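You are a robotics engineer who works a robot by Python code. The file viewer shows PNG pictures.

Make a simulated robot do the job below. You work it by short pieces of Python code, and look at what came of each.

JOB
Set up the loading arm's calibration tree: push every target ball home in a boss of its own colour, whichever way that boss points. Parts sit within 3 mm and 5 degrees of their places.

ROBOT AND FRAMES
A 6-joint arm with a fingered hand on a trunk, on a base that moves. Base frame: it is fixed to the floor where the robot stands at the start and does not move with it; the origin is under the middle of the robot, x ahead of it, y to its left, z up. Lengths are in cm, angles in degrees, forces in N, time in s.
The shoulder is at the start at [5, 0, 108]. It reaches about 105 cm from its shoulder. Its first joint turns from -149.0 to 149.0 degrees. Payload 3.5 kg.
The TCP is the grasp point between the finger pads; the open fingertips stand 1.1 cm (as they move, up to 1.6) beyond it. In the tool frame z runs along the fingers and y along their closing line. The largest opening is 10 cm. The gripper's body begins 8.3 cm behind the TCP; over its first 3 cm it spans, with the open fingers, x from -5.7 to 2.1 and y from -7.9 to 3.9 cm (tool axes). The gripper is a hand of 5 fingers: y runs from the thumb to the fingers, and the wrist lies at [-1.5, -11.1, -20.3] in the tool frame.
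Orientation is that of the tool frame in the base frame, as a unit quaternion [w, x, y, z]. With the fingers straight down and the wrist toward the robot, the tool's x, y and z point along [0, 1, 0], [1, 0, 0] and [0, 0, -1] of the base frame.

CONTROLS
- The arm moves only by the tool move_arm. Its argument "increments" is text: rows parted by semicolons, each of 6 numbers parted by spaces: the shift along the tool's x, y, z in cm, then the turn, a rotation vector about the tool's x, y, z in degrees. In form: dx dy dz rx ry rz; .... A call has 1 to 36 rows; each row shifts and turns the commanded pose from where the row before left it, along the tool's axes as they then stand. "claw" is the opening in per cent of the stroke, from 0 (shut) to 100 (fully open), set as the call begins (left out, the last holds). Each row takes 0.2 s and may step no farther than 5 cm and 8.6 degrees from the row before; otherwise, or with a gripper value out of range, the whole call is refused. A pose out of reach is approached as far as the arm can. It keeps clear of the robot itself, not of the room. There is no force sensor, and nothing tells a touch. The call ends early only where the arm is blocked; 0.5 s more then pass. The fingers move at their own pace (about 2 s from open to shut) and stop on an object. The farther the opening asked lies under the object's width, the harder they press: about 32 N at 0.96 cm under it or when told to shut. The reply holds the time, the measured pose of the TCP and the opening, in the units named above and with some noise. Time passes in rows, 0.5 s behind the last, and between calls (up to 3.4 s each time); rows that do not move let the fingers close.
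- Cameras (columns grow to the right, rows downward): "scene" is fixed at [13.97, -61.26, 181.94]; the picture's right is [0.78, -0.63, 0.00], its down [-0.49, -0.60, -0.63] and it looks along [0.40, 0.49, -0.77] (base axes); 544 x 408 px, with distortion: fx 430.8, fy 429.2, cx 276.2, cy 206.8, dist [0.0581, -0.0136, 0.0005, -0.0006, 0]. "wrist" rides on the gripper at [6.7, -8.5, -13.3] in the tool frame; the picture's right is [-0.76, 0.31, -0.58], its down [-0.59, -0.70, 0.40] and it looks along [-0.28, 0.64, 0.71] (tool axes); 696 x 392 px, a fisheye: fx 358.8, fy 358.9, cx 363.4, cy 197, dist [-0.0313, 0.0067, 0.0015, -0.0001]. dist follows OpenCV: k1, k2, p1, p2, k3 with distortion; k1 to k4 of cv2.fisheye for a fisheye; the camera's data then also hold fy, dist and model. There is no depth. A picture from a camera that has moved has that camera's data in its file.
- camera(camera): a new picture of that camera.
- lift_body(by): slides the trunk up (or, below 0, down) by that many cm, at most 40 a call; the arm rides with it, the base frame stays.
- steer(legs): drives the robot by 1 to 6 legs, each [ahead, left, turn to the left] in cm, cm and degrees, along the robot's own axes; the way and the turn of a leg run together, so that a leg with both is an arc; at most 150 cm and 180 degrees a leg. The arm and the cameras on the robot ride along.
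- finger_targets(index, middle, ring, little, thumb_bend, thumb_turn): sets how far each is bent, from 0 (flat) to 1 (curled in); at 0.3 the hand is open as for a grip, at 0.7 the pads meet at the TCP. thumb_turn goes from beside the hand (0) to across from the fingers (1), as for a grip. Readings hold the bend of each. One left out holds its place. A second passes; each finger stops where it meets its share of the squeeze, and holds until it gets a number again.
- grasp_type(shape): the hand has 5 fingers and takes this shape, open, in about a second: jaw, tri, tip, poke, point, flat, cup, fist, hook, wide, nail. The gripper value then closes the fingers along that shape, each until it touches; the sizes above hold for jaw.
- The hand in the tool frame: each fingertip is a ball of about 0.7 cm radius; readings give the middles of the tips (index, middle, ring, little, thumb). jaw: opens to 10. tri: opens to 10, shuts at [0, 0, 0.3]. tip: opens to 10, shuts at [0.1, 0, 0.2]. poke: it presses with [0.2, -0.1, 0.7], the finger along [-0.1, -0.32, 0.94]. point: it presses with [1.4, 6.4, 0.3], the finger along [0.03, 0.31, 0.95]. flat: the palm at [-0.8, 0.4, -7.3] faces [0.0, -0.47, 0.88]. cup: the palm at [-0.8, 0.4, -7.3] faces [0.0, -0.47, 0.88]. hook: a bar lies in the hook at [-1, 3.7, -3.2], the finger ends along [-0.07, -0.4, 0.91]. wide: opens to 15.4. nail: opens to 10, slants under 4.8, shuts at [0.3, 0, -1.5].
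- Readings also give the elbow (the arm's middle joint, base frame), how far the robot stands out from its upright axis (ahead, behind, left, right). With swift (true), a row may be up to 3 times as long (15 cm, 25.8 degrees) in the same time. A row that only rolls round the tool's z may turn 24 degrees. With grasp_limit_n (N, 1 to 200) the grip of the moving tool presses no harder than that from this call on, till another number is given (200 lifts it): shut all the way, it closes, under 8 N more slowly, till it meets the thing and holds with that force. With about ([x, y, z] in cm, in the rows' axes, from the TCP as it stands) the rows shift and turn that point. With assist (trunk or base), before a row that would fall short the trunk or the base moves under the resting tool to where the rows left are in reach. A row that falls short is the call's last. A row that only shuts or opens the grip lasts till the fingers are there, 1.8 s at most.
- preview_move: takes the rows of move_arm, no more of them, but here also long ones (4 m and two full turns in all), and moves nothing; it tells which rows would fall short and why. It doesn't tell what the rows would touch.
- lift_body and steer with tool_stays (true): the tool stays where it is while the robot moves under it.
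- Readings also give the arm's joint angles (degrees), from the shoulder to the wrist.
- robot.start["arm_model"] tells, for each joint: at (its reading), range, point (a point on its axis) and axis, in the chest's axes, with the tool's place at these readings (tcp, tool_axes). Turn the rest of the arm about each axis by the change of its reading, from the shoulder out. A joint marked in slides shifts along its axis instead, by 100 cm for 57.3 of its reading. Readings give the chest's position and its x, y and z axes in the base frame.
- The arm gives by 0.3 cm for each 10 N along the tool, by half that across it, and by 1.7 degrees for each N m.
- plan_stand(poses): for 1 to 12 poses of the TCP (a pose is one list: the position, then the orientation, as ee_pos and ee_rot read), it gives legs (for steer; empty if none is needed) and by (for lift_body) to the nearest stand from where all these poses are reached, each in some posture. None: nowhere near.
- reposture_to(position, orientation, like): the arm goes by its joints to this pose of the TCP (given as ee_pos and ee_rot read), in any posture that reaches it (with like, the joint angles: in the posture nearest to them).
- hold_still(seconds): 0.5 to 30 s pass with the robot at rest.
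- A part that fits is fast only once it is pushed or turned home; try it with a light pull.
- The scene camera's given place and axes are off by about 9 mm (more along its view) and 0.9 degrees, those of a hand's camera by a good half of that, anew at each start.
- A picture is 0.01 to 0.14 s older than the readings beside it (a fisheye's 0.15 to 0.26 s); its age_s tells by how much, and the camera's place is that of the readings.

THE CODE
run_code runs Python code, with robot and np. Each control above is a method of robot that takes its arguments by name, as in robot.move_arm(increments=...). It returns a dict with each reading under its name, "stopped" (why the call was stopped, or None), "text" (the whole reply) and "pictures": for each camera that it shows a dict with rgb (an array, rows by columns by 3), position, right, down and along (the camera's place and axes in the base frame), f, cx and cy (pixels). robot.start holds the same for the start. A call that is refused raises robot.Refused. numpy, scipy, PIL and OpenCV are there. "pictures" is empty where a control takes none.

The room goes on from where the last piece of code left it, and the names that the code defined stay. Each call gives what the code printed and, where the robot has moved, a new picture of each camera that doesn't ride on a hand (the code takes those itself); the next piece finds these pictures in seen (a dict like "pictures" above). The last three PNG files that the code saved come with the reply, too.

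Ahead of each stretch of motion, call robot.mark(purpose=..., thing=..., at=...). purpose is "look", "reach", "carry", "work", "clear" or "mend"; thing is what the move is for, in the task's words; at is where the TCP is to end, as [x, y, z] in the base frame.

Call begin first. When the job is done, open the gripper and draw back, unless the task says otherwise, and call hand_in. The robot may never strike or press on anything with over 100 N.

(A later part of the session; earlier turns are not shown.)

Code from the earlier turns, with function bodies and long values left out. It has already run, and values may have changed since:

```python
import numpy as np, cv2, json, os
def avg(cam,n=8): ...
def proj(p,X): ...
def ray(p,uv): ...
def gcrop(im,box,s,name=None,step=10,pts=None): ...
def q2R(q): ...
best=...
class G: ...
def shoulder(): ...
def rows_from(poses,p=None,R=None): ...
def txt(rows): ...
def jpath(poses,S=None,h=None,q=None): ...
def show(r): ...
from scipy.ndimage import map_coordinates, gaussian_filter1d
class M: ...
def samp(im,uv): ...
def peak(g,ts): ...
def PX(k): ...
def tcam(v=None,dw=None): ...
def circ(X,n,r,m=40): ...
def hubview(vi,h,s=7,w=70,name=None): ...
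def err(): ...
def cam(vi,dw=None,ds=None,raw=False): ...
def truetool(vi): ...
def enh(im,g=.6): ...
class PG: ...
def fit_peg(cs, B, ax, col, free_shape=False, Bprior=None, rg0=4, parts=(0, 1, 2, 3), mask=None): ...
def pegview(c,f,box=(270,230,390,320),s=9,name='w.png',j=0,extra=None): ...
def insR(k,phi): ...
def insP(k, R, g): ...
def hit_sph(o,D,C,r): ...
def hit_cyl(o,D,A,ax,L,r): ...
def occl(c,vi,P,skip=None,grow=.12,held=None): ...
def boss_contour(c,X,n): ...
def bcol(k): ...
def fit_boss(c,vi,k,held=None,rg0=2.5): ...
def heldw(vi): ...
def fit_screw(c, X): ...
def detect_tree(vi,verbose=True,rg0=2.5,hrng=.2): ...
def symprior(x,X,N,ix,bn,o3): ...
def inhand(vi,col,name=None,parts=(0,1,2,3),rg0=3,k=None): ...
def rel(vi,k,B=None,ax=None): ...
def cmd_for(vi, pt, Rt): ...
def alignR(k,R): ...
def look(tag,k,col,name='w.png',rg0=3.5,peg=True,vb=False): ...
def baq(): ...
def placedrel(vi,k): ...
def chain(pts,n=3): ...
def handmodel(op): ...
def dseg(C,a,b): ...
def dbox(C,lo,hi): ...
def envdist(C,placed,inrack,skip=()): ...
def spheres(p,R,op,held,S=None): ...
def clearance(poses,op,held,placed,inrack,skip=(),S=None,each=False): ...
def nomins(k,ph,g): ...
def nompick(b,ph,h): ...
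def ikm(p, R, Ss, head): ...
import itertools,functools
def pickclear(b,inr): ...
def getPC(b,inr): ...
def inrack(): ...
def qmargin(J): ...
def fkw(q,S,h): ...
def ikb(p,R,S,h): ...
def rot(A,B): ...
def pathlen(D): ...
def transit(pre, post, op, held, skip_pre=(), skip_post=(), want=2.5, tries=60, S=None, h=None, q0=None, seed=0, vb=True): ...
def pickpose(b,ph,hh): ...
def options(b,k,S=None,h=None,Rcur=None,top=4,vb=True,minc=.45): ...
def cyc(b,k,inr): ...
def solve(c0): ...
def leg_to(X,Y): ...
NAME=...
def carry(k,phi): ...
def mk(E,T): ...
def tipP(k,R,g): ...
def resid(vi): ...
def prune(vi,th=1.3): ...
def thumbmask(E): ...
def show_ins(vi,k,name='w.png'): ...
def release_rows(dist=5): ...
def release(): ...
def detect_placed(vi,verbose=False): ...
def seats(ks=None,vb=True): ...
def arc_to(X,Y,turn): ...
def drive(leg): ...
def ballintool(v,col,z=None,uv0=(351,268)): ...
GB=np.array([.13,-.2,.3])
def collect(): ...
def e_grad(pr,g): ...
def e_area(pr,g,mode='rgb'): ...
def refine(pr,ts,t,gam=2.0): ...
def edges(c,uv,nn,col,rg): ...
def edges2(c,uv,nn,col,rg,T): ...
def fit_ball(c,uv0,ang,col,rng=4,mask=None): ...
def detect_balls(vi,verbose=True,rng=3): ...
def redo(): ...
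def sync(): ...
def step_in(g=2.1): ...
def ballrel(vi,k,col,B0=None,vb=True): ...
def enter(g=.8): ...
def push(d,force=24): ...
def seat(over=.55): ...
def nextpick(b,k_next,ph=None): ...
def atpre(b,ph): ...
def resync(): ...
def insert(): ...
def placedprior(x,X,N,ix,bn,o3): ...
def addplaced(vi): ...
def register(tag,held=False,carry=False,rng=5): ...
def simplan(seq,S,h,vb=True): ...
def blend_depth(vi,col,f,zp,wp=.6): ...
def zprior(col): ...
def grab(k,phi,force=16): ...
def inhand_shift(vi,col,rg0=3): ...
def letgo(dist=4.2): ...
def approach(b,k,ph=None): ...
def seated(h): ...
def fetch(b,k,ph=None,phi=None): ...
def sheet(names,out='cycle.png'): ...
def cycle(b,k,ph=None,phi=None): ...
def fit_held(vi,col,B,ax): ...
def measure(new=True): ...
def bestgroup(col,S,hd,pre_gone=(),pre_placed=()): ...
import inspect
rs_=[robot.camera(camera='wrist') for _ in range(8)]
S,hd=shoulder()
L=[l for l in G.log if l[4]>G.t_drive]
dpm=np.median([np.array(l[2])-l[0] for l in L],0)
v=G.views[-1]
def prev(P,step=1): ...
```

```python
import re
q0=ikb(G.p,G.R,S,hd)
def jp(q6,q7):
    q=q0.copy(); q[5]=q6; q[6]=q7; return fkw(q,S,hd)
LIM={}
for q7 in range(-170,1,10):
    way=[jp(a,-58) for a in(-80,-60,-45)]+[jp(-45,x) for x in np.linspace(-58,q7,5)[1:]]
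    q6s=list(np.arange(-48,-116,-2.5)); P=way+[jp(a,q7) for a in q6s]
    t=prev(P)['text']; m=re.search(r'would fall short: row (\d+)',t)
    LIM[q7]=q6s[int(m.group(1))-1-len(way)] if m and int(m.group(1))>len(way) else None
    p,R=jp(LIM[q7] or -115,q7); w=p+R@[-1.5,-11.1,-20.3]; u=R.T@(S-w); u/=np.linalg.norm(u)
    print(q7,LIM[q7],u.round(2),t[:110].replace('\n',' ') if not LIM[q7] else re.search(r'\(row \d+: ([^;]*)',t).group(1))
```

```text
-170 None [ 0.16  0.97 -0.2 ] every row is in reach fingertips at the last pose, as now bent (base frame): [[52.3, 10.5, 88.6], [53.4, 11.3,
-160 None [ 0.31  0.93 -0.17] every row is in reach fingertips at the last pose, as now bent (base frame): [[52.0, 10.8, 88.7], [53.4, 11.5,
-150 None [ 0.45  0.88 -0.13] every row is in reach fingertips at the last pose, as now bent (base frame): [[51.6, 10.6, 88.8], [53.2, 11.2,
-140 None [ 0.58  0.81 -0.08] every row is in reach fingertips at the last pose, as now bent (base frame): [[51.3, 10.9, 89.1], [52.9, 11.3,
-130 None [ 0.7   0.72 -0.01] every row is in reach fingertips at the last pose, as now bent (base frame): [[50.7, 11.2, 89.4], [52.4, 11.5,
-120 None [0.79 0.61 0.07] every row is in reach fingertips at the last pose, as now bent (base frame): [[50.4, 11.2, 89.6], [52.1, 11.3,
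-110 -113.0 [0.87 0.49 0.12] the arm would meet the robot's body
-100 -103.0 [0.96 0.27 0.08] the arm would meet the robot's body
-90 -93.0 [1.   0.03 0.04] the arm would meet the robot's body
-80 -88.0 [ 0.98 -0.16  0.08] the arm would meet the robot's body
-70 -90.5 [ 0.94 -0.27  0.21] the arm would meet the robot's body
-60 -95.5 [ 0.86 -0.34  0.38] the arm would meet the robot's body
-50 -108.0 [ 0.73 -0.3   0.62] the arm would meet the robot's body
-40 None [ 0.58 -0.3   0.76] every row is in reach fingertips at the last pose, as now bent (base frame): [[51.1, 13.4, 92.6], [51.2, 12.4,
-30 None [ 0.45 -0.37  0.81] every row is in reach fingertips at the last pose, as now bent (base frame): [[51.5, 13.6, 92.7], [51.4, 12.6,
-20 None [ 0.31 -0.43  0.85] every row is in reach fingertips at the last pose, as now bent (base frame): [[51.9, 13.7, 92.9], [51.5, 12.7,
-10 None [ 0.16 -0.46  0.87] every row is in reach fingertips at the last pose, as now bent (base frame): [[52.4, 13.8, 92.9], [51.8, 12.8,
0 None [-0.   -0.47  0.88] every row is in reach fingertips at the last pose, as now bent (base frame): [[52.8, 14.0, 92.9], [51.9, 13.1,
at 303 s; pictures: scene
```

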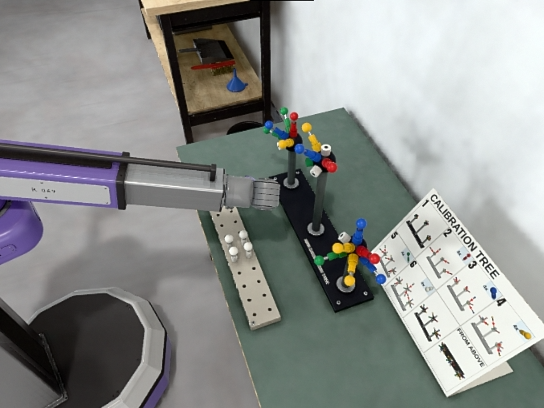

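```python
_q7=[-130,-110,-100,-90,-80,-70,-60,-50,-30]; _l=[133,111,101,91,86,88.5,94,106,135]
def selfm(J):
    q7=np.where(J[:,5]<0,J[:,6],J[:,6]-180); q7=(q7+180)%360-180
    return np.interp(q7,_q7,_l)-np.abs(J[:,5])
def qmargin(J):
    J=np.atleast_2d(J); return np.minimum.reduce([J[:,3]*7,(19-J[:,3])*7,J[:,1]-38,138-J[:,1],115-abs(J[:,5]),abs(J[:,5])-10,164-abs(J[:,4]),172-abs(J[:,6]),selfm(J)])
def run(poses,claw=None,**k):
    if len(poses)>10:
        st=int(np.ceil(len(poses)/36)); t=prev(poses,st)['text']
        assert t.startswith('every row is in reach'),t
    for i in range(0,len(poses),36):
        rows,p,R=rows_from(poses[i:i+36])
        if claw is not None and i==0: k['claw']=claw
        r=robot.move_arm(increments=txt(rows),**k); k.pop('claw',None); G.p,G.R,G.r=p,R,r; G.log.append((p,R,r['ee_pos'],r['ee_rot'],r['clock']))
        if r['stopped']: print('STOPPED',r['text']); break
        if 'out of reach' in r['text']: print(r['text']); raise RuntimeError('row fell short')
    show(r); return r
o=options('g0n','Bg',top=6)
for ph in (-60,-65,-70,-75):
    b_=pickpose('g0n',ph,7.5); qb=ikb(*b_,S,hd); qm=q0*.7+qb*.3; qm[6]=-59; qm[5]=-82
    P,pen=transit([(G.p,G.R),fkw(qm,S,hd)],[b_,pickpose('g0n',ph,3.9)],True,False,skip_post=inrack())
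    print(ph,prev(P+[pickpose('g0n',ph,0)])['text'][:200]); print(jpath(P)[:,5:].round().tolist())
    R=insR('Bg',-155); pp=pickpose('g0n',ph,0)
    P2,pen=transit([pp,(pp[0]+[0,0,3],pp[1]),(pp[0]+[0,0,8.5],pp[1])],[(insP('Bg',R,8),R),(insP('Bg',R,5),R)],False,True,skip_pre=inrack(),want=2.5)
```

```text
g0n Bg [(158.99, -50.0, -75.0, 8.0, 3.71, 4.0, 4.17, 257.0), (159.05, -95.0, -155.0, 18.0, 3.71, 17.0, 3.89, 290.0), (159.05, -90.0, -155.0, 18.0, 3.71, 17.0, 3.89, 290.0), (159.45, -100.0, -155.0, 19.0, 3.71, 17.0, 3.89, 290.0), (159.49, -85.0, -155.0, 17.0, 3.71, 17.0, 3.89, 290.0), (159.5, -45.0, -75.0, 5.0, 3.71, 4.0, 4.17, 252.0)]
transit rows 9 pen 0.00 x [0. 0. 0. 0. 0. 0. 0. 0. 0. 0. 0.] clear (6.43, 'PBb', 1, 66) of 38 margin 1.7 max dq [1. 7. 4.]
-60 every row is in reach
fingertips at the last pose, as now bent (base frame): [[58.1, 22.9, 79.0], [59.3, 21.7, 79.0], [56.9, 17.8, 83.5], [57.7, 17.1, 84.3], [54.7, 18.8, 79.2]]
[[-94.0, -58.0], [-90.0, -59.0], [-83.0, -59.0], [-78.0, -63.0], [-73.0, -68.0], [-68.0, -72.0], [-63.0, -76.0], [-61.0, -78.0], [-61.0, -79.0]]
transit rows 23 pen 0.00 x [0. 0. 0. 0. 0. 0. 0. 0. 0. 0. 0.] clear (-0.74, 'rack', 0, 71) of 114 margin 15.3 max dq [7. 3. 3.]
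transit rows 9 pen 0.00 x [0. 0. 0. 0. 0. 0. 0. 0. 0. 0. 0.] clear (6.4, 'PBb', 2, 66) of 38 margin 1.8 max dq [1. 7. 5.]
-65 every row is in reach
fingertips at the last pose, as now bent (base frame): [[57.9, 23.1, 79.0], [59.1, 21.9, 79.0], [57.2, 17.9, 83.5], [58.0, 17.3, 84.3], [54.8, 18.7, 79.2]]
[[-94.0, -58.0], [-90.0, -59.0], [-83.0, -60.0], [-78.0, -65.0], [-75.0, -70.0], [-71.0, -75.0], [-67.0, -80.0], [-65.0, -82.0], [-64.0, -83.0]]
transit rows 22 pen 0.00 x [0. 0. 0. 0. 0. 0. 0. 0. 0. 0. 0.] clear (-0.74, 'rack', 0, 71) of 114 margin 15.2 max dq [8. 3. 3.]
transit rows 10 pen 0.00 x [0. 0. 0. 0. 0. 0. 0. 0. 0. 0. 0.] clear (6.36, 'PBb', 2, 66) of 43 margin 1.7 max dq [1. 7. 5.]
-70 every row is in reach
fingertips at the last pose, as now bent (base frame): [[57.7, 23.2, 79.0], [59.0, 22.1, 79.0], [57.4, 17.9, 83.5], [58.3, 17.4, 84.3], [55.0, 18.6, 79.2]]
[[-95.0, -58.0], [-90.0, -59.0], [-84.0, -59.0], [-80.0, -64.0], [-78.0, -69.0], [-75.0, -75.0], [-73.0, -80.0], [-70.0, -85.0], [-68.0, -87.0], [-67.0, -87.0]]
transit rows 22 pen 0.00 x [0. 0. 0. 0. 0. 0. 0. 0. 0. 0. 0.] clear (-0.74, 'rack', 0, 71) of 110 margin 15.0 max dq [8. 3. 2.]
transit rows 10 pen 0.00 x [0. 0. 0. 0. 0. 0. 0. 0. 0. 0. 0.] clear (6.3, 'PBb', 3, 66) of 43 margin 1.8 max dq [1. 7. 6.]
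-75 every row is in reach
fingertips at the last pose, as now bent (base frame): [[57.5, 23.3, 79.0], [58.9, 22.4, 79.0], [57.7, 18.0, 83.5], [58.5, 17.5, 84.3], [55.2, 18.4, 79.2]]
[[-94.0, -58.0], [-90.0, -59.0], [-83.0, -60.0], [-80.0, -65.0], [-79.0, -71.0], [-77.0, -77.0], [-75.0, -83.0], [-73.0, -88.0], [-71.0, -91.0], [-70.0, -91.0]]
transit rows 22 pen 0.00 x [0. 0. 0. 0. 0. 0. 0. 0. 0. 0. 0.] clear (-0.74, 'rack', 0, 71) of 110 margin 14.9 max dq [8. 3. 2.]
at 303 s; pictures: scene
```

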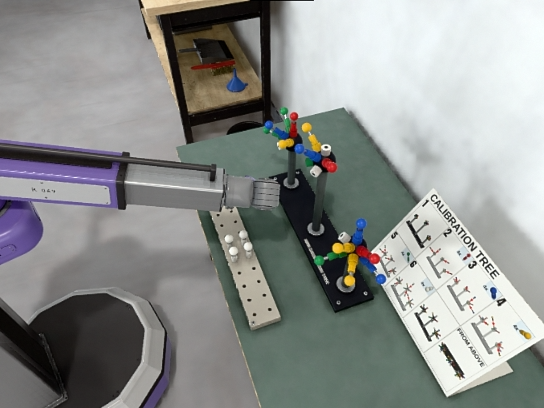

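```python
ph=-65; b_=pickpose('g0n',ph,7.5); qb=ikb(*b_,S,hd); qm=q0*.7+qb*.3; qm[6]=-59; qm[5]=-82
P,pen=transit([(G.p,G.R),fkw(qm,S,hd)],[b_,pickpose('g0n',ph,3.9)],True,False,skip_post=inrack())
robot.mark(purpose='reach',thing=NAME['g'],at=pickpose('g0n',ph,0)[0].round(1).tolist())
r=run(P); assert not r['stopped']; atpre('g0n',ph)
e=resid(G.vi); p,R=truetool(G.vi); d=R.T@(M.X['g0n']-p)-GB-[0,0,3.9]; print(e.get('g0n'),d)
if 'g0n' in e and np.hypot(*e['g0n'])<.7 and np.linalg.norm(d)<.7:
    grab('Bg',-155)
```

```text
transit rows 9 pen 0.00 x [0. 0. 0. 0. 0. 0. 0. 0. 0. 0. 0.] clear (6.4, 'PBb', 2, 66) of 38 margin 1.8 max dq [1. 7. 5.]
t 305.5 stop None pos [56.72 20.75 83.26] err(tool) [ 0.08 -0.01  0.1 ] rot [ 0.02 -0.26 -0.07] gap 3.77 q [17.6, 73.4, 0.0, 3.3, 38.6, -63.8, -83.5] chest [-2.51, 31.41, 118.96]
view 105 g0n pAg1 pAg2 dropped {} rms 0.07 verr [-0.05  0.04  0.07] [ 0.03 -0.04 -0.  ]
ball in tool [ 0.07 -0.2   4.23] tilt [-0.3   0.02]
[-0.0, -0.0] [-0.06 -0.    0.03]
t 306.6 stop None pos [56.78 20.6  79.38] err(tool) [ 0.01 -0.08  0.05] rot [ 0.13 -0.3  -0.07] gap 3.77 q [17.6, 69.5, 0.0, 4.0, 39.8, -60.8, -86.1] chest [-2.51, 31.41, 118.96]
t 307.9 stop None pos [56.79 20.61 79.42] err(tool) [ 0.01 -0.07  0.01] rot [ 0.13 -0.3  -0.07] gap 1.96 q [17.6, 69.6, 0.0, 4.0, 39.8, -60.9, -86.1] chest [-2.61, 31.37, 118.85]
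tips [[0.91, 1.5, 0.43], [-0.91, 1.3, 0.36], [0.03, -2.09, 0.35]]
at (array([349.07, 268.15]), array([ 0.11, -0.1 ,  0.47]), array([ 0.17, -0.18,  0.33]), 66) zkin 0.34 zp 0.41
transit rows 22 pen 0.00 x [0. 0. 0. 0. 0. 0. 0. 0. 0. 0. 0.] clear (-0.77, 'rack', 0, 71) of 114 margin 16.3 max dq [8. 3. 3.]
t 313.0 stop None pos [65.89  3.33 99.89] err(tool) [-0.03 -0.07 -0.12] rot [0.32 0.19 0.05] gap 1.43 q [5.2, 75.1, 0.0, 3.2, -74.3, -42.6, -96.7] chest [-2.6, 31.38, 118.85]
view 106 Bb Br Bw2 Bg By Cw Cg C s1 s3 pBr pCr pCb1 pBb pCy1 pCy2 pCg dropped {'Cb1': [1.2, -0.9], 'Cy1': [-1.2, -0.2]} rms 0.22 verr [ 0.04 -0.06  0.02] [-0.01 -0.08 -0.01]
free B [ 0.28 -0.25  0.17] tilt [-2.07  2.14] zp 0.41 zy 0.26
inhand B [ 0.23 -0.18  0.28] tilt [-2.04  2.04] [42, 18, 10, 31] mad 0.27 tips [[0.94, 1.39, 0.41], [-0.83, 1.21, 0.29], [0.0, -1.85, 0.31]]
gap 5.38 pin off (tool xy) [0.03 0.2 ] tilt [-0.77  1.61]
at 313 s; pictures: scene, w.png, w2.png
```

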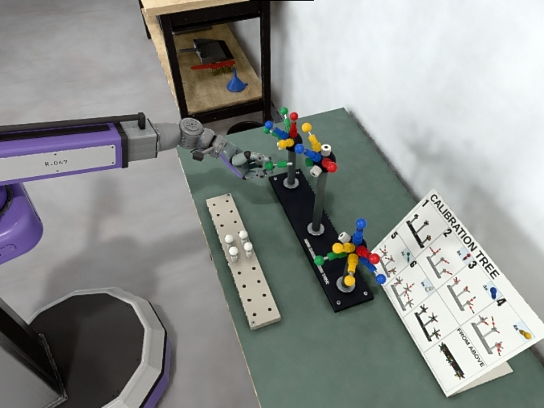

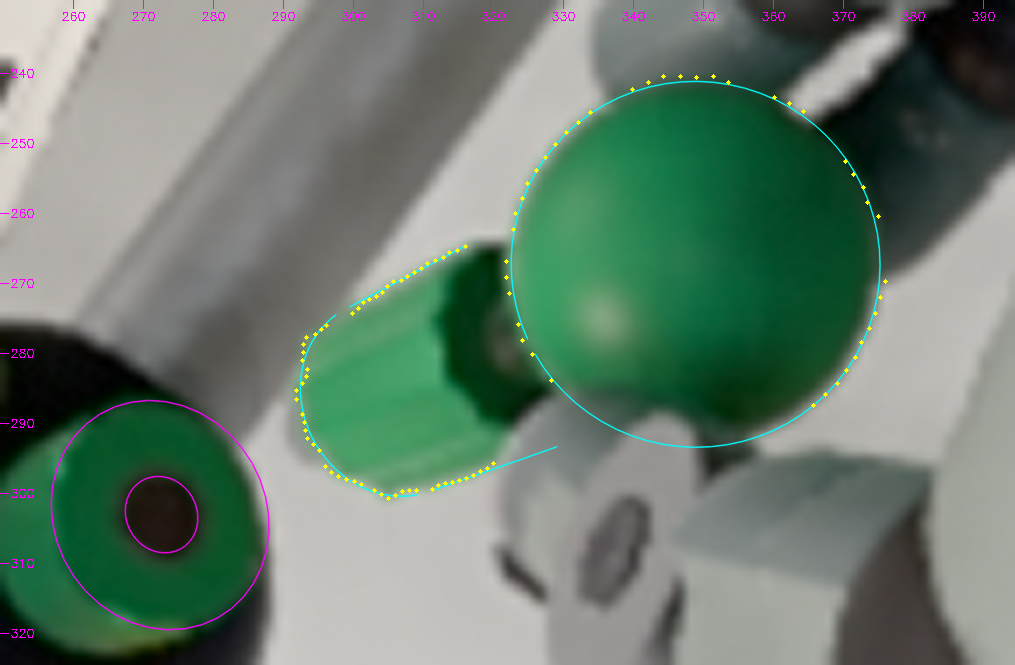

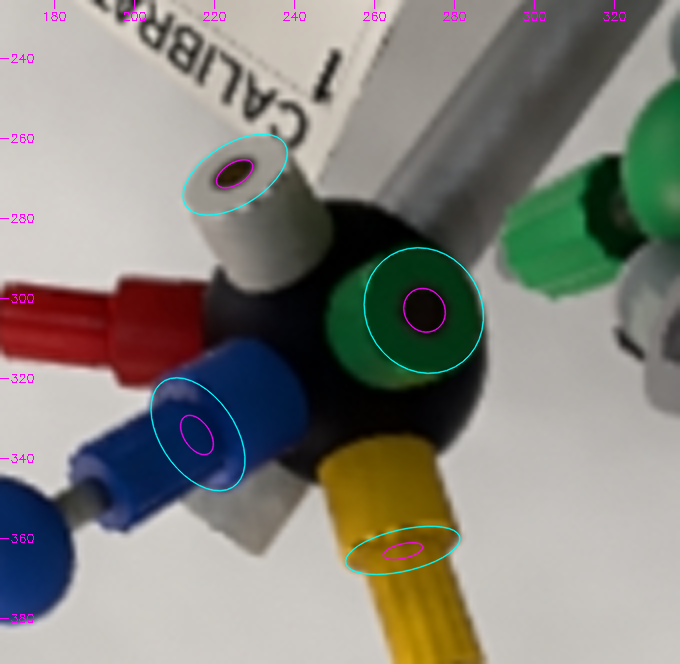

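```python
import time; t0=time.time()
print(bestgroup('w',*shoulder())); print(time.time()-t0)
```

```text
(np.float64(129.4118179224121), ['w1f>Cw 50/40 m17/23 c0.8/2.4', 'w1n>Bw1 -15/-15 m6/18 c1.4/3.1', 'w0n>Bw2 -60/-35 m15/16 c0.9/3.1', 'w0f>Aw 10/60 m8/15 c3.7/3.7'])
9.108837366104126
at 313 s; pictures: none, as the robot has not moved
```

```python
S,hd=shoulder()
g0,p0=dict(M.gone),dict(M.placed); M.placed['Bg']=999
try:
    bs=['w0n','w0f','w1n','w1f']; ks=['Aw','Bw1','Bw2','Cw']; pl=list(M.placed); INS={}; PK={}
    for k in ks:
        INS[k]=[]
        for ph in range(-180,180,10):
            Q=[nomins(k,ph,g) for g in(-.8,2,6.5)]; J=np.array([ikb(*x,S,hd) for x in Q]); m=qmargin(J).min()
            if m>7:
                c=clearance(Q,True,False,pl+[j for j in ks if j!=k],inrack(),skip=(k,),S=S)[0]
                if c>2.2: INS[k].append((ph,m,c,Q[2][1],J[2],Q[2][0]))
        print(k,[(i[0],round(i[1]),i[2]) for i in INS[k]])
    PM={b:[(ph,qmargin([ikb(*pickpose(b,ph,x),S,hd) for x in(0,4,8)]).min()) for ph in range(-100,101,5)] for b in bs}
    def pk(b,gone):
        if (b,gone) not in PK:
            inr=[j for j in inrack() if j not in gone]; L=[]
            for ph,m in PM[b]:
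                if m>5:
                    Q=pickpose(b,ph,0); c=clearance([Q],True,False,[],inr,skip=(b,))[0]
                    if c>=.7: L.append((ph,m,c,Q[1],ikb(*Q,S,hd),Q[0]))
            PK[(b,gone)]=L
        return PK[(b,gone)]
    def dist(a,b): return max(np.degrees(np.arccos(np.clip((np.sum(a[3]*b[3])-1)/2,-1,1)))/7.6,np.abs(a[4]-b[4])[4:].max()/9,np.linalg.norm(a[5]-b[5])/4.2)
    start=(0,0,0,G.R,np.array(G.r['joint angles']),G.p)
    @functools.lru_cache(None)
    def best(state,gone,done):
        cur=start if state is None else INS[state[0]][state[1]]
        if len(done)==4: return 0,()
        out=(1e9,())
        for b in bs:
            if b in gone: continue
            L=pk(b,gone)
            if not L: continue
            d0=[dist(cur,p)-3*min(p[2],1)-.1*min(p[1],12) for p in L]
            for k in ks:
                if k in done: continue
                for ii,i in enumerate(INS[k]):
                    c=[x+dist(p,i) for x,p in zip(d0,L)]; j=int(np.argmin(c)); nb=best((k,ii),gone|{b},done|{k}); t=c[j]+nb[0]-.1*min(i[1],15)-.5*min(i[2],3)
                    if t<out[0]: out=(t,((b,k,L[j][0],i[0],round(L[j][1]),round(i[1]),L[j][2],i[2]),)+nb[1])
        return out
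    t0=time.time(); print(best(None,frozenset(),frozenset()),time.time()-t0)
finally: M.gone,M.placed=g0,p0
```

```text
Aw [(-110, 10, 4.11), (-100, 14, 4.11), (-90, 18, 4.19), (-80, 19, 4.18), (-70, 17, 3.61), (-60, 16, 2.69), (60, 15, 3.69), (70, 17, 4.32), (80, 18, 4.16), (90, 20, 4.07), (100, 22, 4.08), (110, 23, 4.17), (120, 25, 4.16), (130, 22, 3.87), (140, 17, 3.61), (150, 13, 3.39), (160, 9, 3.3)]
Bw1 [(-30, 11, 3.59), (-20, 16, 3.26), (-10, 21, 3.04), (0, 24, 2.95), (10, 26, 3.01), (20, 26, 3.19), (30, 25, 3.49), (40, 22, 3.81), (50, 18, 4.14), (60, 13, 4.13), (70, 7, 4.03)]
Bw2 [(-180, 36, 4.82), (-170, 30, 4.13), (-160, 25, 3.57), (-60, 8, 2.77), (-50, 11, 3.97), (-40, 14, 3.41), (-30, 14, 2.96), (-20, 10, 2.83), (80, 15, 4.13), (90, 12, 4.15), (100, 13, 4.37), (110, 17, 4.77), (120, 22, 4.96), (130, 28, 4.96), (140, 33, 5.0), (150, 38, 5.08), (160, 39, 5.16), (170, 39, 4.98)]
Cw [(20, 10, 2.63), (30, 17, 2.59), (40, 23, 2.42)]
(np.float64(77.57323512153914), (('w0f', 'Bw2', -45, -40, 20, 14, 0.84, 3.41), ('w0n', 'Bw1', -40, -10, 16, 21, 1.21, 3.04), ('w1n', 'Cw', 70, 40, 10, 23, 1.56, 2.42), ('w1f', 'Aw', 30, 130, 12, 22, 3.72, 3.87))) 28.74206018447876
at 313 s; pictures: none, as the robot has not moved
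```

```python
cycle('w0f','Bw2',ph=-45,phi=-40)
```

```text
gap 5.38 pin off (tool xy) [0.03 0.2 ] tilt [-0.77  1.61]
t 314.4 stop None pos [ 67.88   0.91 100.74] err(tool) [ 0.15 -0.06 -0.15] rot [-0.09 -0.06  0.21] gap 1.34 q [7.1, 76.0, 0.0, 4.6, -75.3, -41.3, -96.8] chest [-2.59, 31.37, 118.85]
view 107 Bb Br Bw2 Bg By Cw Cb1 Cy1 Cg C s1 pBr pCr pCb1 pBb pCy1 pCg dropped {} rms 0.30 verr [-0.07 -0.13 -0.04] [ 0.01  0.01 -0.08]
shift [-0.07  0.01  0.17] n [36, 2, 9]
gap 2.08 pin off (tool xy) [-0.01  0.02] tilt [-0.15  0.25]
gap 2.08 pin off (tool xy) [-0.01  0.02] tilt [-0.15  0.25]
t 315.8 stop None pos [ 68.86   0.   101.04] err(tool) [-0.01 -0.   -0.08] rot [-0.09 -0.06  0.21] gap 1.34 q [7.8, 76.7, 0.0, 5.1, -74.6, -40.8, -98.0] chest [-2.59, 31.37, 118.85]
view 108 Bb Br Bw2 Bg By Cw Cb1 Cy1 Cg C s1 pBr pCr pCb1 pBb pCy1 pCy2 pCg dropped {} rms 0.28 verr [-0.06 -0.09 -0.04] [-0.06  0.01 -0.02]
gap 0.80 pin off (tool xy) [-0.12 -0.04] tilt [-0.17  0.3 ]
ball moved px [ 0.17 -0.01] n 40 height: on axis 5.72 by size 5.76 side -0.12
t 316.9 stop None pos [ 69.4   -0.56 101.39] err(tool) [-0.03 -0.16 -0.49] rot [0.13 0.12 0.11] gap 1.12 q [8.4, 77.0, 0.0, 5.5, -74.1, -40.3, -98.8] chest [-2.6, 31.59, 118.94]
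give [-0.02 -0.16 -0.41] tips [[0.91, 1.27, 0.35], [-0.89, 1.24, 0.42], [-0.17, -1.75, 0.31]]
view 109 Bb Br Bw2 Bg By Cw Cb1 Cy1 Cg C s1 pBr pCr pCb1 pBb pCy1 pCy2 pCg dropped {} rms 0.29 verr [-0.03  0.06  0.07] [ 0.04 -0.01 -0.01]
gap -0.11 pin off (tool xy) [-0.08 -0.06] tilt [-0.15  0.24]
ball moved px [ 1.24 -2.53] n 42 height: on axis 4.92 by size 5.02 side -0.02
seated True
-----
w0f Bw2 [(223.85, -45.0, -35.0, 20.0, 0.84, 16.0, 3.19, 349.0), (225.35, -40.0, -35.0, 24.0, 0.85, 16.0, 3.19, 351.0)]
transit rows 22 pen 0.00 x [0. 0. 0. 0. 0. 0. 0. 0. 0. 0. 0.] clear (2.21, 'PBg', 0, 20) of 110 margin 20.8 max dq [7. 2. 1.]
t 319.9 stop None pos [ 66.96   2.16 100.37] err(tool) [ 0.03 -0.08 -0.08] rot [ 0.22 -0.06  0.11] gap 3.82 q [6.1, 75.3, 0.0, 4.0, -76.2, -42.0, -95.4] chest [-2.7, 31.46, 118.99]
view 110 Br Bw2 Bg By Cw Cb1 Cy1 Cg C s1 pBr pCr pCb1 pBb pCy1 pCy2 pCg pBg dropped {} rms 0.29 verr [-0.09 -0.11  0.02] [ 0.01  0.03 -0.02]
ball moved px [ 0.33 -0.13] n 70 height: on axis 5.04 by size 5.14 side -0.00
t 324.8 stop None pos [54.92  1.81 83.32] err(tool) [-0.03  0.07  0.04] rot [ 0.07 -0.32  0.1 ] gap 3.81 q [34.9, 74.6, 0.0, 5.6, 37.9, -63.1, -80.1] chest [-2.59, 31.32, 118.98]
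view 111 w0n w0f w1n w1f s1 dropped {} rms 0.10 verr [0.12 0.05 0.04] [ 0.01 -0.07 -0.03]
ball in tool [ 0.06 -0.17  4.17] tilt [-0.23  0.02]
resync [-0.19 -0.13  0.07] [-0.07  0.03 -0.01]
t 325.9 stop None pos [54.8   1.84 79.51] err(tool) [ 0.13 -0.02 -0.03] rot [ 0.1  -0.09  0.16] gap 3.81 q [34.9, 71.1, 0.0, 6.3, 39.1, -60.3, -82.6] chest [-2.58, 31.32, 118.98]
t 327.2 stop None pos [54.8   1.84 79.55] err(tool) [ 0.13 -0.02 -0.07] rot [ 0.04 -0.18  0.17] gap 1.66 q [34.9, 71.1, 0.0, 6.3, 39.1, -60.3, -82.6] chest [-2.59, 31.32, 118.98]
tips [[0.9, 1.61, 0.4], [-0.93, 1.35, 0.39], [0.03, -1.93, 0.3]]
at (array([348.54, 268.5 ]), array([ 0.24, -0.26,  0.25]), array([ 0.2 , -0.21,  0.33]), 83) zkin 0.37 zp 0.32
transit rows 19 pen 0.00 x [0. 0. 0. 0. 0. 0. 0. 0. 0. 0. 0.] clear (-0.72, 'rack', 0, 71) of 96 margin 14.3 max dq [9. 4. 7.]
t 331.7 stop None pos [ 60.82 -10.66 100.39] err(tool) [ 0.05  0.08 -0.16] rot [-0.15  0.11 -0.06] gap 1.38 q [44.3, 62.4, 0.0, 14.3, 142.2, -100.1, -139.0] chest [-2.58, 31.28, 118.98]
view 112 Ab Ay Bb Bw2 Bg pAr1 pBb pAb pAy pBy pBg dropped {} rms 0.20 verr [-0.16 -0.02  0.02] [-0.03 -0.06 -0.04]
free B [ 0.3  -0.25  0.05] tilt [ 0.67 -2.74] zp 0.32 zy 0.23
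inhand B [ 0.23 -0.16  0.2 ] tilt [ 0.9  -2.86] [28, 0, 13, 19] mad 0.20 tips [[0.87, 1.47, 0.46], [-0.87, 1.25, 0.46], [0.05, -1.81, 0.31]]
gap 5.44 pin off (tool xy) [ 0.3  -0.23] tilt [ 2.13 -2.97]
at 332 s; pictures: scene, cycle.png
```

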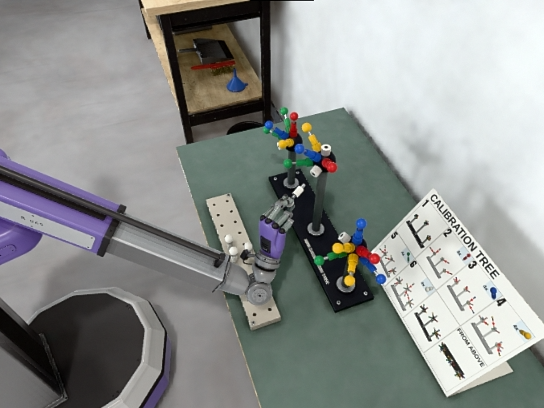

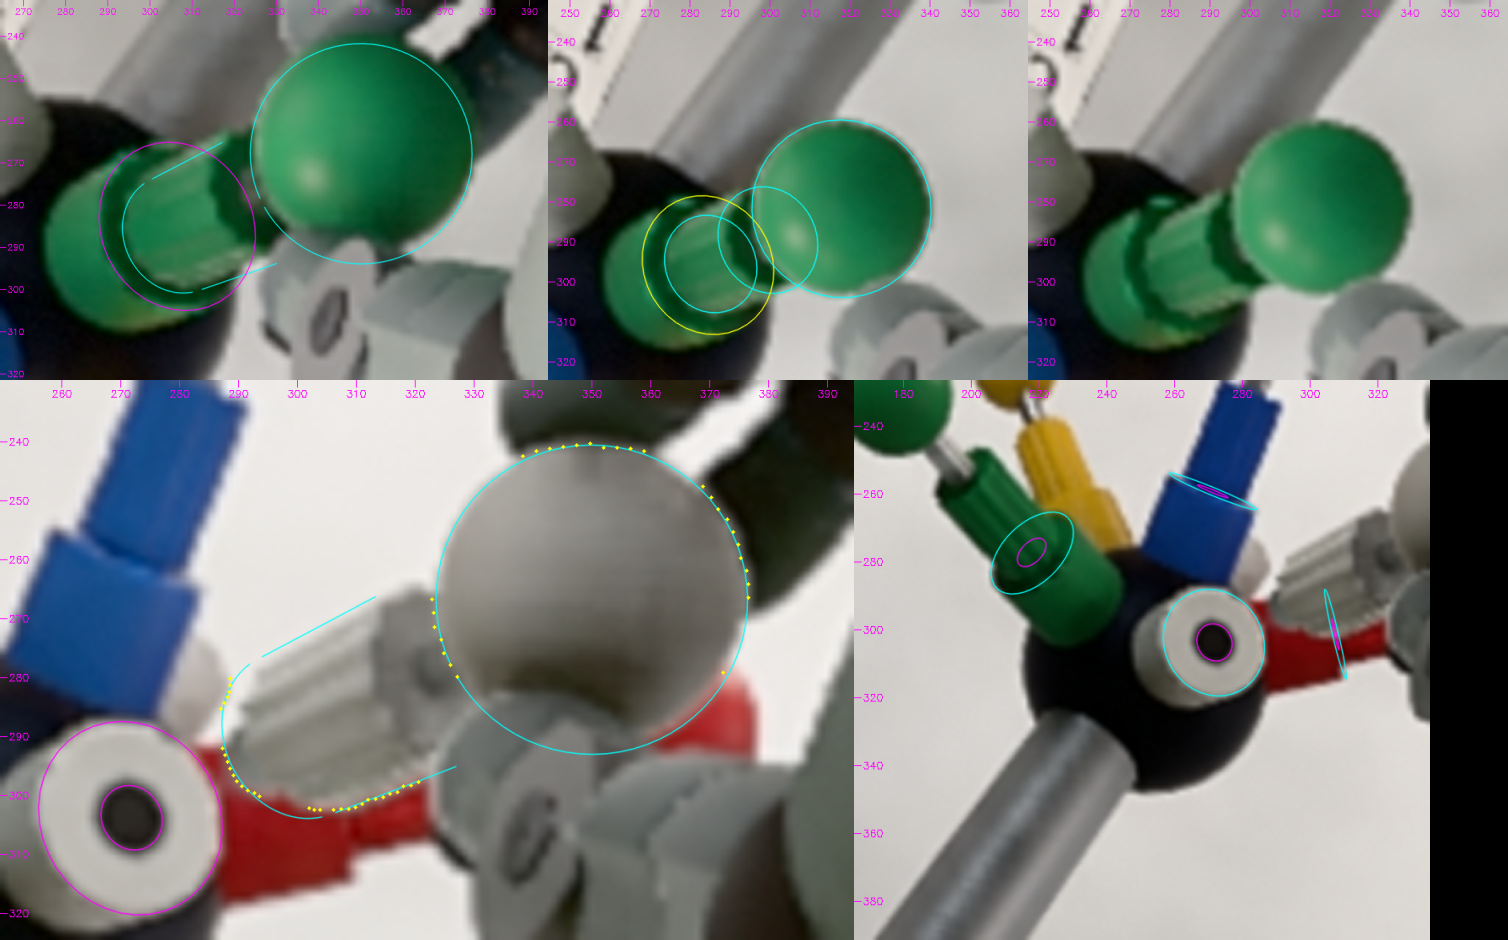

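```python
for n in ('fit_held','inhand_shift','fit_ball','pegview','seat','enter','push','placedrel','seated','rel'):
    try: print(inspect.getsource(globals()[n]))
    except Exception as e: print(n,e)
im,=[avg('wrist',10)]
print(type(im))
```

```text
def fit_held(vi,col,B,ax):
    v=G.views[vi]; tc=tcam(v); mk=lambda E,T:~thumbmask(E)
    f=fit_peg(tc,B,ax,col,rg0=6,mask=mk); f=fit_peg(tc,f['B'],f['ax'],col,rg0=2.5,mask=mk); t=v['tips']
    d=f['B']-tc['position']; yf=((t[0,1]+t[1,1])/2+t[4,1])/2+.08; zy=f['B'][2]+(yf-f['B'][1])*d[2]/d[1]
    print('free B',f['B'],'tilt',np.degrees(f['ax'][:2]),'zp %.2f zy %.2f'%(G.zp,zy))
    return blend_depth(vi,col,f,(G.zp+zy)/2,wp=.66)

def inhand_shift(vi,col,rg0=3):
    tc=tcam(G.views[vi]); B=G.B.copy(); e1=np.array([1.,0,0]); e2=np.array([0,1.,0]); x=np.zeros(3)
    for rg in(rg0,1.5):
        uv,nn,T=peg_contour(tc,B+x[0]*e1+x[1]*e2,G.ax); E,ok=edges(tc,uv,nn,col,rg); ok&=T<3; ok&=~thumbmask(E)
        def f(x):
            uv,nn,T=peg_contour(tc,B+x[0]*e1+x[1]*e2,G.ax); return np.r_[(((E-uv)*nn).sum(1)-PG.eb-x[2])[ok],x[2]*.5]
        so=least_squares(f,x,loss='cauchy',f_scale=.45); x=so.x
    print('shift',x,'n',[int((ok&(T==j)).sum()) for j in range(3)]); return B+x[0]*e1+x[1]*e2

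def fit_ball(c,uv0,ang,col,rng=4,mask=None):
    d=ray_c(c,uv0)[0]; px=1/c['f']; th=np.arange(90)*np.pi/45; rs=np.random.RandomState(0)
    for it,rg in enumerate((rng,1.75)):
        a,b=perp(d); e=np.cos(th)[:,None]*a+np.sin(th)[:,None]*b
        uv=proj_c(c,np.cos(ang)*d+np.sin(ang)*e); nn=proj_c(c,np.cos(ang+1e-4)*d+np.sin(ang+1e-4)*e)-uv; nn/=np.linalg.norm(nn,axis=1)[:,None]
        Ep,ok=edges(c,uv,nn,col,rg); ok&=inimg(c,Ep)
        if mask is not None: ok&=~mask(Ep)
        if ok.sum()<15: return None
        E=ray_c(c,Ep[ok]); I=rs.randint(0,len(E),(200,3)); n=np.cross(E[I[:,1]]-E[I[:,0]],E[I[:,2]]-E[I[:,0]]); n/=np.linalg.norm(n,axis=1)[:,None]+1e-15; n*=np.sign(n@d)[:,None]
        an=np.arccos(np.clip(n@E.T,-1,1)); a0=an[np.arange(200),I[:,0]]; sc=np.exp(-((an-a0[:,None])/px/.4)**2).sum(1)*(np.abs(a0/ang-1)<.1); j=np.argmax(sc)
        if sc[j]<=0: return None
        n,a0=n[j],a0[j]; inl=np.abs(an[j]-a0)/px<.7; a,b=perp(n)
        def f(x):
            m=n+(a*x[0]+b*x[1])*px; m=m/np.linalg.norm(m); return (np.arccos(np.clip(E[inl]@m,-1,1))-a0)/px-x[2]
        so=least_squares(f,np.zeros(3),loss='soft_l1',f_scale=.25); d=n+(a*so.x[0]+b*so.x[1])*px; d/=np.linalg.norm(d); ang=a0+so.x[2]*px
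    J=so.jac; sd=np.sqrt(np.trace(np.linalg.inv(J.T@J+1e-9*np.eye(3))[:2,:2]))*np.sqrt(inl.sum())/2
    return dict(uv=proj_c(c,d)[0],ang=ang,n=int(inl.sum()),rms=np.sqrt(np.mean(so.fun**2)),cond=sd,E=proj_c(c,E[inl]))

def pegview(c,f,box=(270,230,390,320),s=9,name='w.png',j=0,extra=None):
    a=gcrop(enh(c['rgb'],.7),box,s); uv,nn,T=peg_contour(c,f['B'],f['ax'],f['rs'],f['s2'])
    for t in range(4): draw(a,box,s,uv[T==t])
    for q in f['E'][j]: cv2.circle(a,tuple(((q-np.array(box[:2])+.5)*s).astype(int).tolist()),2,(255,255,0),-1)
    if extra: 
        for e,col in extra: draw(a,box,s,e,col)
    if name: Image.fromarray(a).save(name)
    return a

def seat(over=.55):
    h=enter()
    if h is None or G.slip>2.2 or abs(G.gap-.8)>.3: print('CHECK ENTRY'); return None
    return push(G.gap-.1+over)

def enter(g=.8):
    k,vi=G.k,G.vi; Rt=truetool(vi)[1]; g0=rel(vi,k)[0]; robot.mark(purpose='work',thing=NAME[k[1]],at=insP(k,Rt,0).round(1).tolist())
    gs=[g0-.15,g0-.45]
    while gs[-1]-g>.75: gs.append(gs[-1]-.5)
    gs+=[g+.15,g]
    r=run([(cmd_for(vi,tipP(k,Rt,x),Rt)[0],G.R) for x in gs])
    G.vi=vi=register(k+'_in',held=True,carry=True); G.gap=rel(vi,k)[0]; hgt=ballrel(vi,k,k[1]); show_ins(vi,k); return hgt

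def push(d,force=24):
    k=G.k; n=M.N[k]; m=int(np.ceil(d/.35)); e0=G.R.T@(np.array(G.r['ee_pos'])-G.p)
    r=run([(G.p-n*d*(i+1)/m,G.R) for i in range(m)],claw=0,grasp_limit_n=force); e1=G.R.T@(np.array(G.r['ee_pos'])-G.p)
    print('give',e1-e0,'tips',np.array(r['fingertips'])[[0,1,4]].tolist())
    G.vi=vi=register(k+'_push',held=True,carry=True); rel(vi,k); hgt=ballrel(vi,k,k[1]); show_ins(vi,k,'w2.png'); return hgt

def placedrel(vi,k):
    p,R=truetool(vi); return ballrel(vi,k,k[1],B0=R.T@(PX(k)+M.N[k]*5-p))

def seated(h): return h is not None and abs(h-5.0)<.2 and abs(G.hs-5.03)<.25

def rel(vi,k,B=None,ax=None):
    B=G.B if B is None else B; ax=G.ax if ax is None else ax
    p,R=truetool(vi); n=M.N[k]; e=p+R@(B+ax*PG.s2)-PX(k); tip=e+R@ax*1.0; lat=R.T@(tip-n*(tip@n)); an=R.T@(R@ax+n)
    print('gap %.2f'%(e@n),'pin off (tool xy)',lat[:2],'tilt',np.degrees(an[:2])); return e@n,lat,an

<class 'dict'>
at 332 s; pictures: none, as the robot has not moved
```

```python
print({k:v for k,v in vars(PG).items() if not k.startswith('_')})
gcrop(im['rgb'],(275,235,385,315),12,'w.png',step=10)
```

```text
{'rs': 0.843, 's1': 2.45, 's2': 4.895, 'eb': np.float64(-0.04218885830913908)}
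at 332 s; pictures: w.png
```

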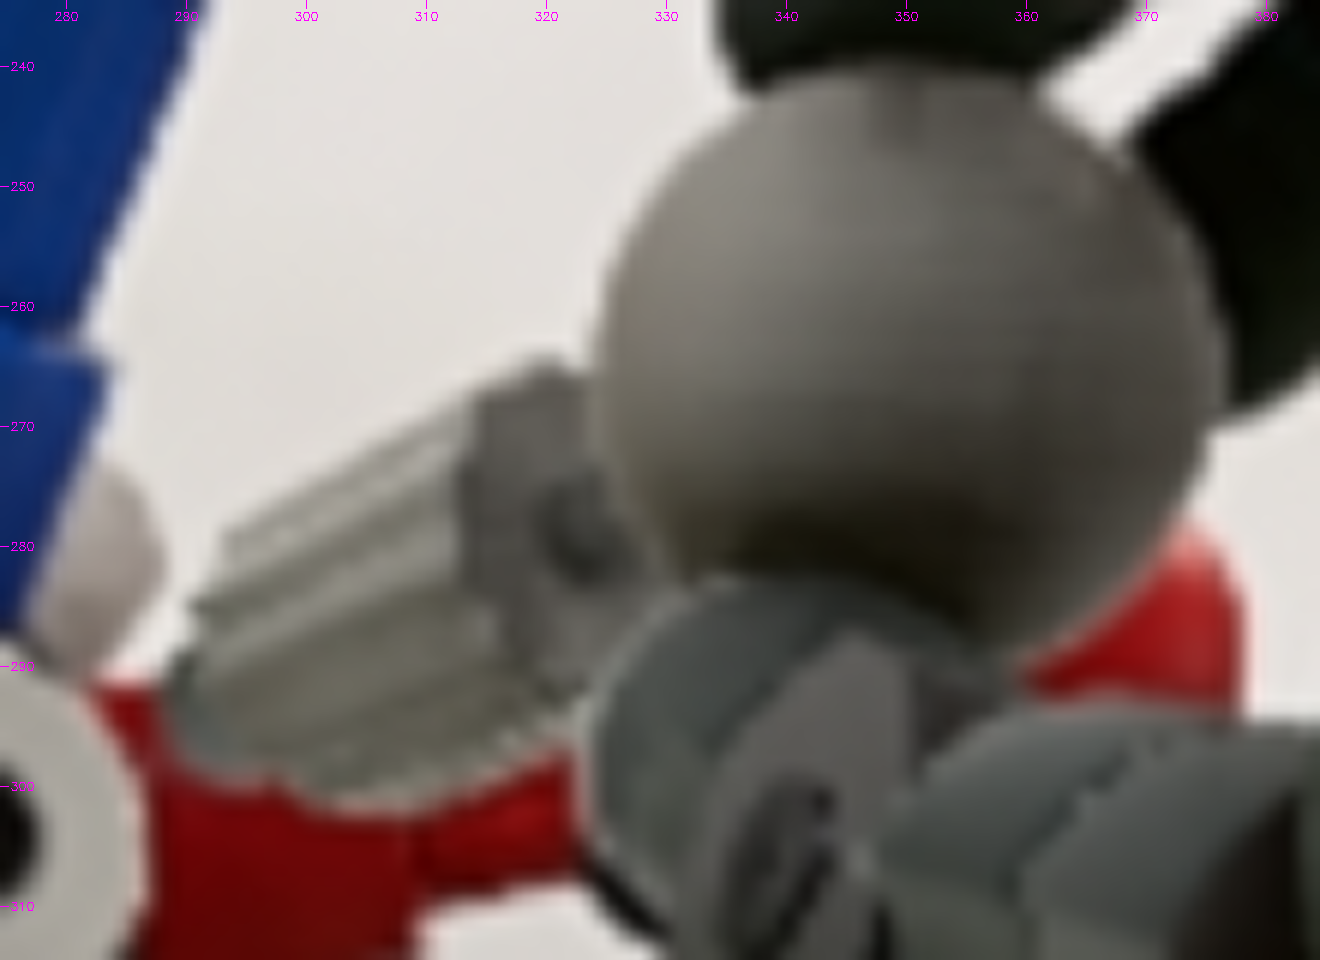

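```python
edges0=edges
def edges(c,uv,nn,col,rg):
    if col!='W': return edges0(c,uv,nn,col,rg)
    ts=np.arange(-rg-2.5,rg+2.51,.25); pr=samp(c['rgb'],uv[:,None]+ts[None,:,None]*nn[:,None]); g=np.linalg.norm(gaussian_filter1d(pr,2,axis=1,order=1,mode='nearest')*4,axis=-1)
    ins=pr[:,3:-17]; g=g[:,10:-10]; t0=ts[10:-10]; chroma=ins.max(-1)-ins.min(-1); good=(chroma<14+.2*ins.max(-1))
    gm=np.sqrt(g)*3*np.clip(gaussian_filter1d(good.astype(float),2,axis=1)*3,0,1)*np.exp(-(t0/(1.3*rg))**2/2)
    t,s,ok=peak(gm,t0); i=np.argmax(gm,1); ar=np.arange(len(i)); ok&=(g[ar,i]>7)&good[ar,i]
    t,ok2=refine(pr,ts,t); return uv+t[:,None]*nn,ok&ok2
def pinhull(tc,B,ax):
    P=np.vstack([circ(B+ax*s,ax,.42) for s in(PG.s2,PG.s2+1.7)]); return cv2.convexHull(proj(tc,P).astype(np.float32))
def wmask(tc,B,ax):
    H=pinhull(tc,B,ax); return lambda E,T:~thumbmask(E)&~((T==3)&np.array([cv2.pointPolygonTest(H,(float(e[0]),float(e[1])),True)>=-1.5 for e in E]))
def fit_white(vi,B,ax,rg0=3):
    v=G.views[vi]; tc=tcam(v); t=v['tips']
    f0=fit_ball(tc,proj(tc,B)[0],M.RB/17.2,'W',rng=4,mask=thumbmask)
    B=tc['position']+ray(tc,f0['uv'])[0]*np.linalg.norm(B-tc['position'])
    f=fit_peg(tc,B,ax,'W',rg0=rg0,mask=wmask(tc,B,ax)); f=fit_peg(tc,f['B'],f['ax'],'W',rg0=1.5,mask=wmask(tc,f['B'],f['ax']))
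    d=f['B']-tc['position']; yf=((t[0,1]+t[1,1])/2+t[4,1])/2+.08; zy=f['B'][2]+(yf-f['B'][1])*d[2]/d[1]
    print('free B',f['B'],'tilt',np.degrees(f['ax'][:2]),'zp %.2f zy %.2f'%(G.zp,zy),f['n'])
    z=.66*(G.zp+zy)/2+.34*f['B'][2]; B=tc['position']+d*(z-tc['position'][2])/d[2]
    eb0=PG.eb; PG.eb=eb0+359*M.RB*(1/np.linalg.norm(d)-1/np.linalg.norm(B-tc['position']))
    try: g=fit_peg(tc,B,f['ax'],'W',rg0=1.5,mask=wmask(tc,B,f['ax']),Bprior=(B,.004))
    finally: PG.eb=eb0
    return g
def measure(new=True,ax0=(-.01,0,1.),rg0=3):
    k=G.k
    if new: G.vi=register(k+'_5',held=True)
    vi=G.vi; sync(); v=G.views[vi]; tc=tcam(v); ax0=np.array(ax0)/np.linalg.norm(ax0)
    f=fit_white(vi,np.array([.15,-.2,G.zp]),ax0,rg0); print('inhand B',f['B'],'tilt',np.degrees(f['ax'][:2]),f['n'],'mad %.2f'%f['mad'],'tips',v['tips'][[0,1,4]].tolist())
    G.B,G.ax=f['B'],f['ax']; v['held']=(G.B,G.ax); rel(vi,k)
    pegview(tc,f,box=(250,230,395,325),s=7,name='w.png',extra=[(proj(cam(vi),circ(PX(k),M.N[k],r_)),(255,0,255)) for r_ in(.4,1.2)]+[(pinhull(tc,G.B,G.ax)[:,0],(255,128,0))])
    hubview(vi,k[0],s=4,w=85,name='w2.png')
measure(False)
```

```text
free B [ 0.21 -0.1   0.28] tilt [-1.7  -0.93] zp 0.32 zy 0.20 [54, 18, 10, 21]
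inhand B [ 0.22 -0.1   0.26] tilt [-1.7  -0.92] [54, 18, 10, 21] mad 0.22 tips [[0.87, 1.47, 0.46], [-0.87, 1.25, 0.46], [0.05, -1.81, 0.31]]
gap 5.36 pin off (tool xy) [0.02 0.03] tilt [-0.48 -1.03]
at 332 s; pictures: w.png, w2.png
```

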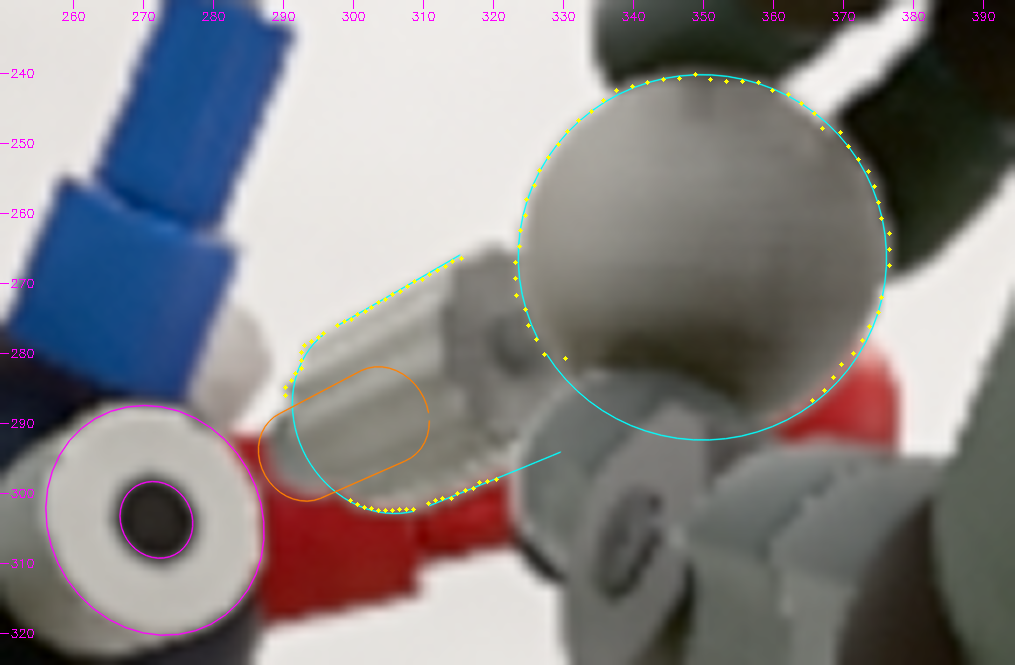

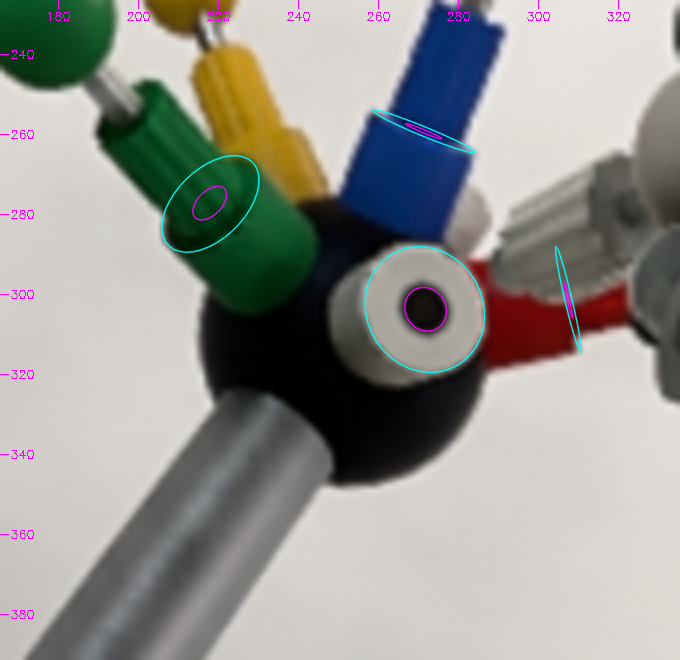

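```python
_ish,_brel=inhand_shift,ballrel
def inhand_shift(vi,col,rg0=3): return _ish(vi,'W',2) if col=='w' else _ish(vi,col,rg0)
def ballrel(vi,k,col,B0=None,vb=True): return _brel(vi,k,'W' if col=='w' else col,B0,vb)
h=insert(); print('seated',seated(h))
```

```text
gap 5.36 pin off (tool xy) [0.02 0.03] tilt [-0.48 -1.03]
t 332.9 stop None pos [ 64.2  -10.31 101.09] err(tool) [-0.11 -0.01  0.03] rot [ 0.09 -0.01 -0.12] gap 1.38 q [41.9, 63.5, 0.0, 15.3, 143.5, -99.0, -140.0] chest [-2.57, 31.28, 118.98]
view 113 Ay Bb Bw2 Bg pAr1 pBb pAb pAy pBy pBg dropped {} rms 0.19 verr [-0.07 -0.07 -0.06] [ 0.01 -0.    0.01]
shift [-0.01 -0.    0.06] n [52, 18, 10]
gap 2.07 pin off (tool xy) [-0.07 -0.02] tilt [-0.18  0.1 ]
gap 2.07 pin off (tool xy) [-0.07 -0.02] tilt [-0.18  0.1 ]
t 334.2 stop None pos [ 65.31  -9.96 101.47] err(tool) [-0.05  0.07 -0.02] rot [ 0.09 -0.01 -0.12] gap 1.38 q [41.0, 63.9, 0.0, 15.5, 143.8, -98.1, -140.4] chest [-2.57, 31.28, 118.98]
view 114 Ay Bb Bw2 Bg pAr1 pBb pAb pAy pBg dropped {} rms 0.33 verr [-0.05 -0.1  -0.01] [-0.02  0.01 -0.08]
gap 0.74 pin off (tool xy) [-0.04  0.03] tilt [-0.15  0.08]
ball moved px [-0.   0.1] n 63 height: on axis 5.68 by size 5.72 side -0.01
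t 335.4 stop None pos [ 65.97  -9.92 101.62] err(tool) [-0.11  0.04 -0.55] rot [-0.01 -0.13 -0.15] gap 1.31 q [40.5, 64.1, 0.0, 15.7, 144.0, -97.7, -140.7] chest [-2.68, 31.31, 119.01]
give [-0.06 -0.03 -0.52] tips [[0.99, 1.36, 0.49], [-1.02, 1.09, 0.33], [-0.04, -1.68, 0.32]]
view 115 Ay Bb Bw2 Bg pAr1 pBb pAb pAy pBg dropped {} rms 0.37 verr [-0.   -0.07  0.13] [ 0.04 -0.06 -0.06]
gap -0.01 pin off (tool xy) [-0.07  0.01] tilt [-0.18  0.27]
ball moved px [-0.2  -0.55] n 61 height: on axis 4.91 by size 5.09 side -0.03
seated True
at 335 s; pictures: scene, w.png, w2.png
```

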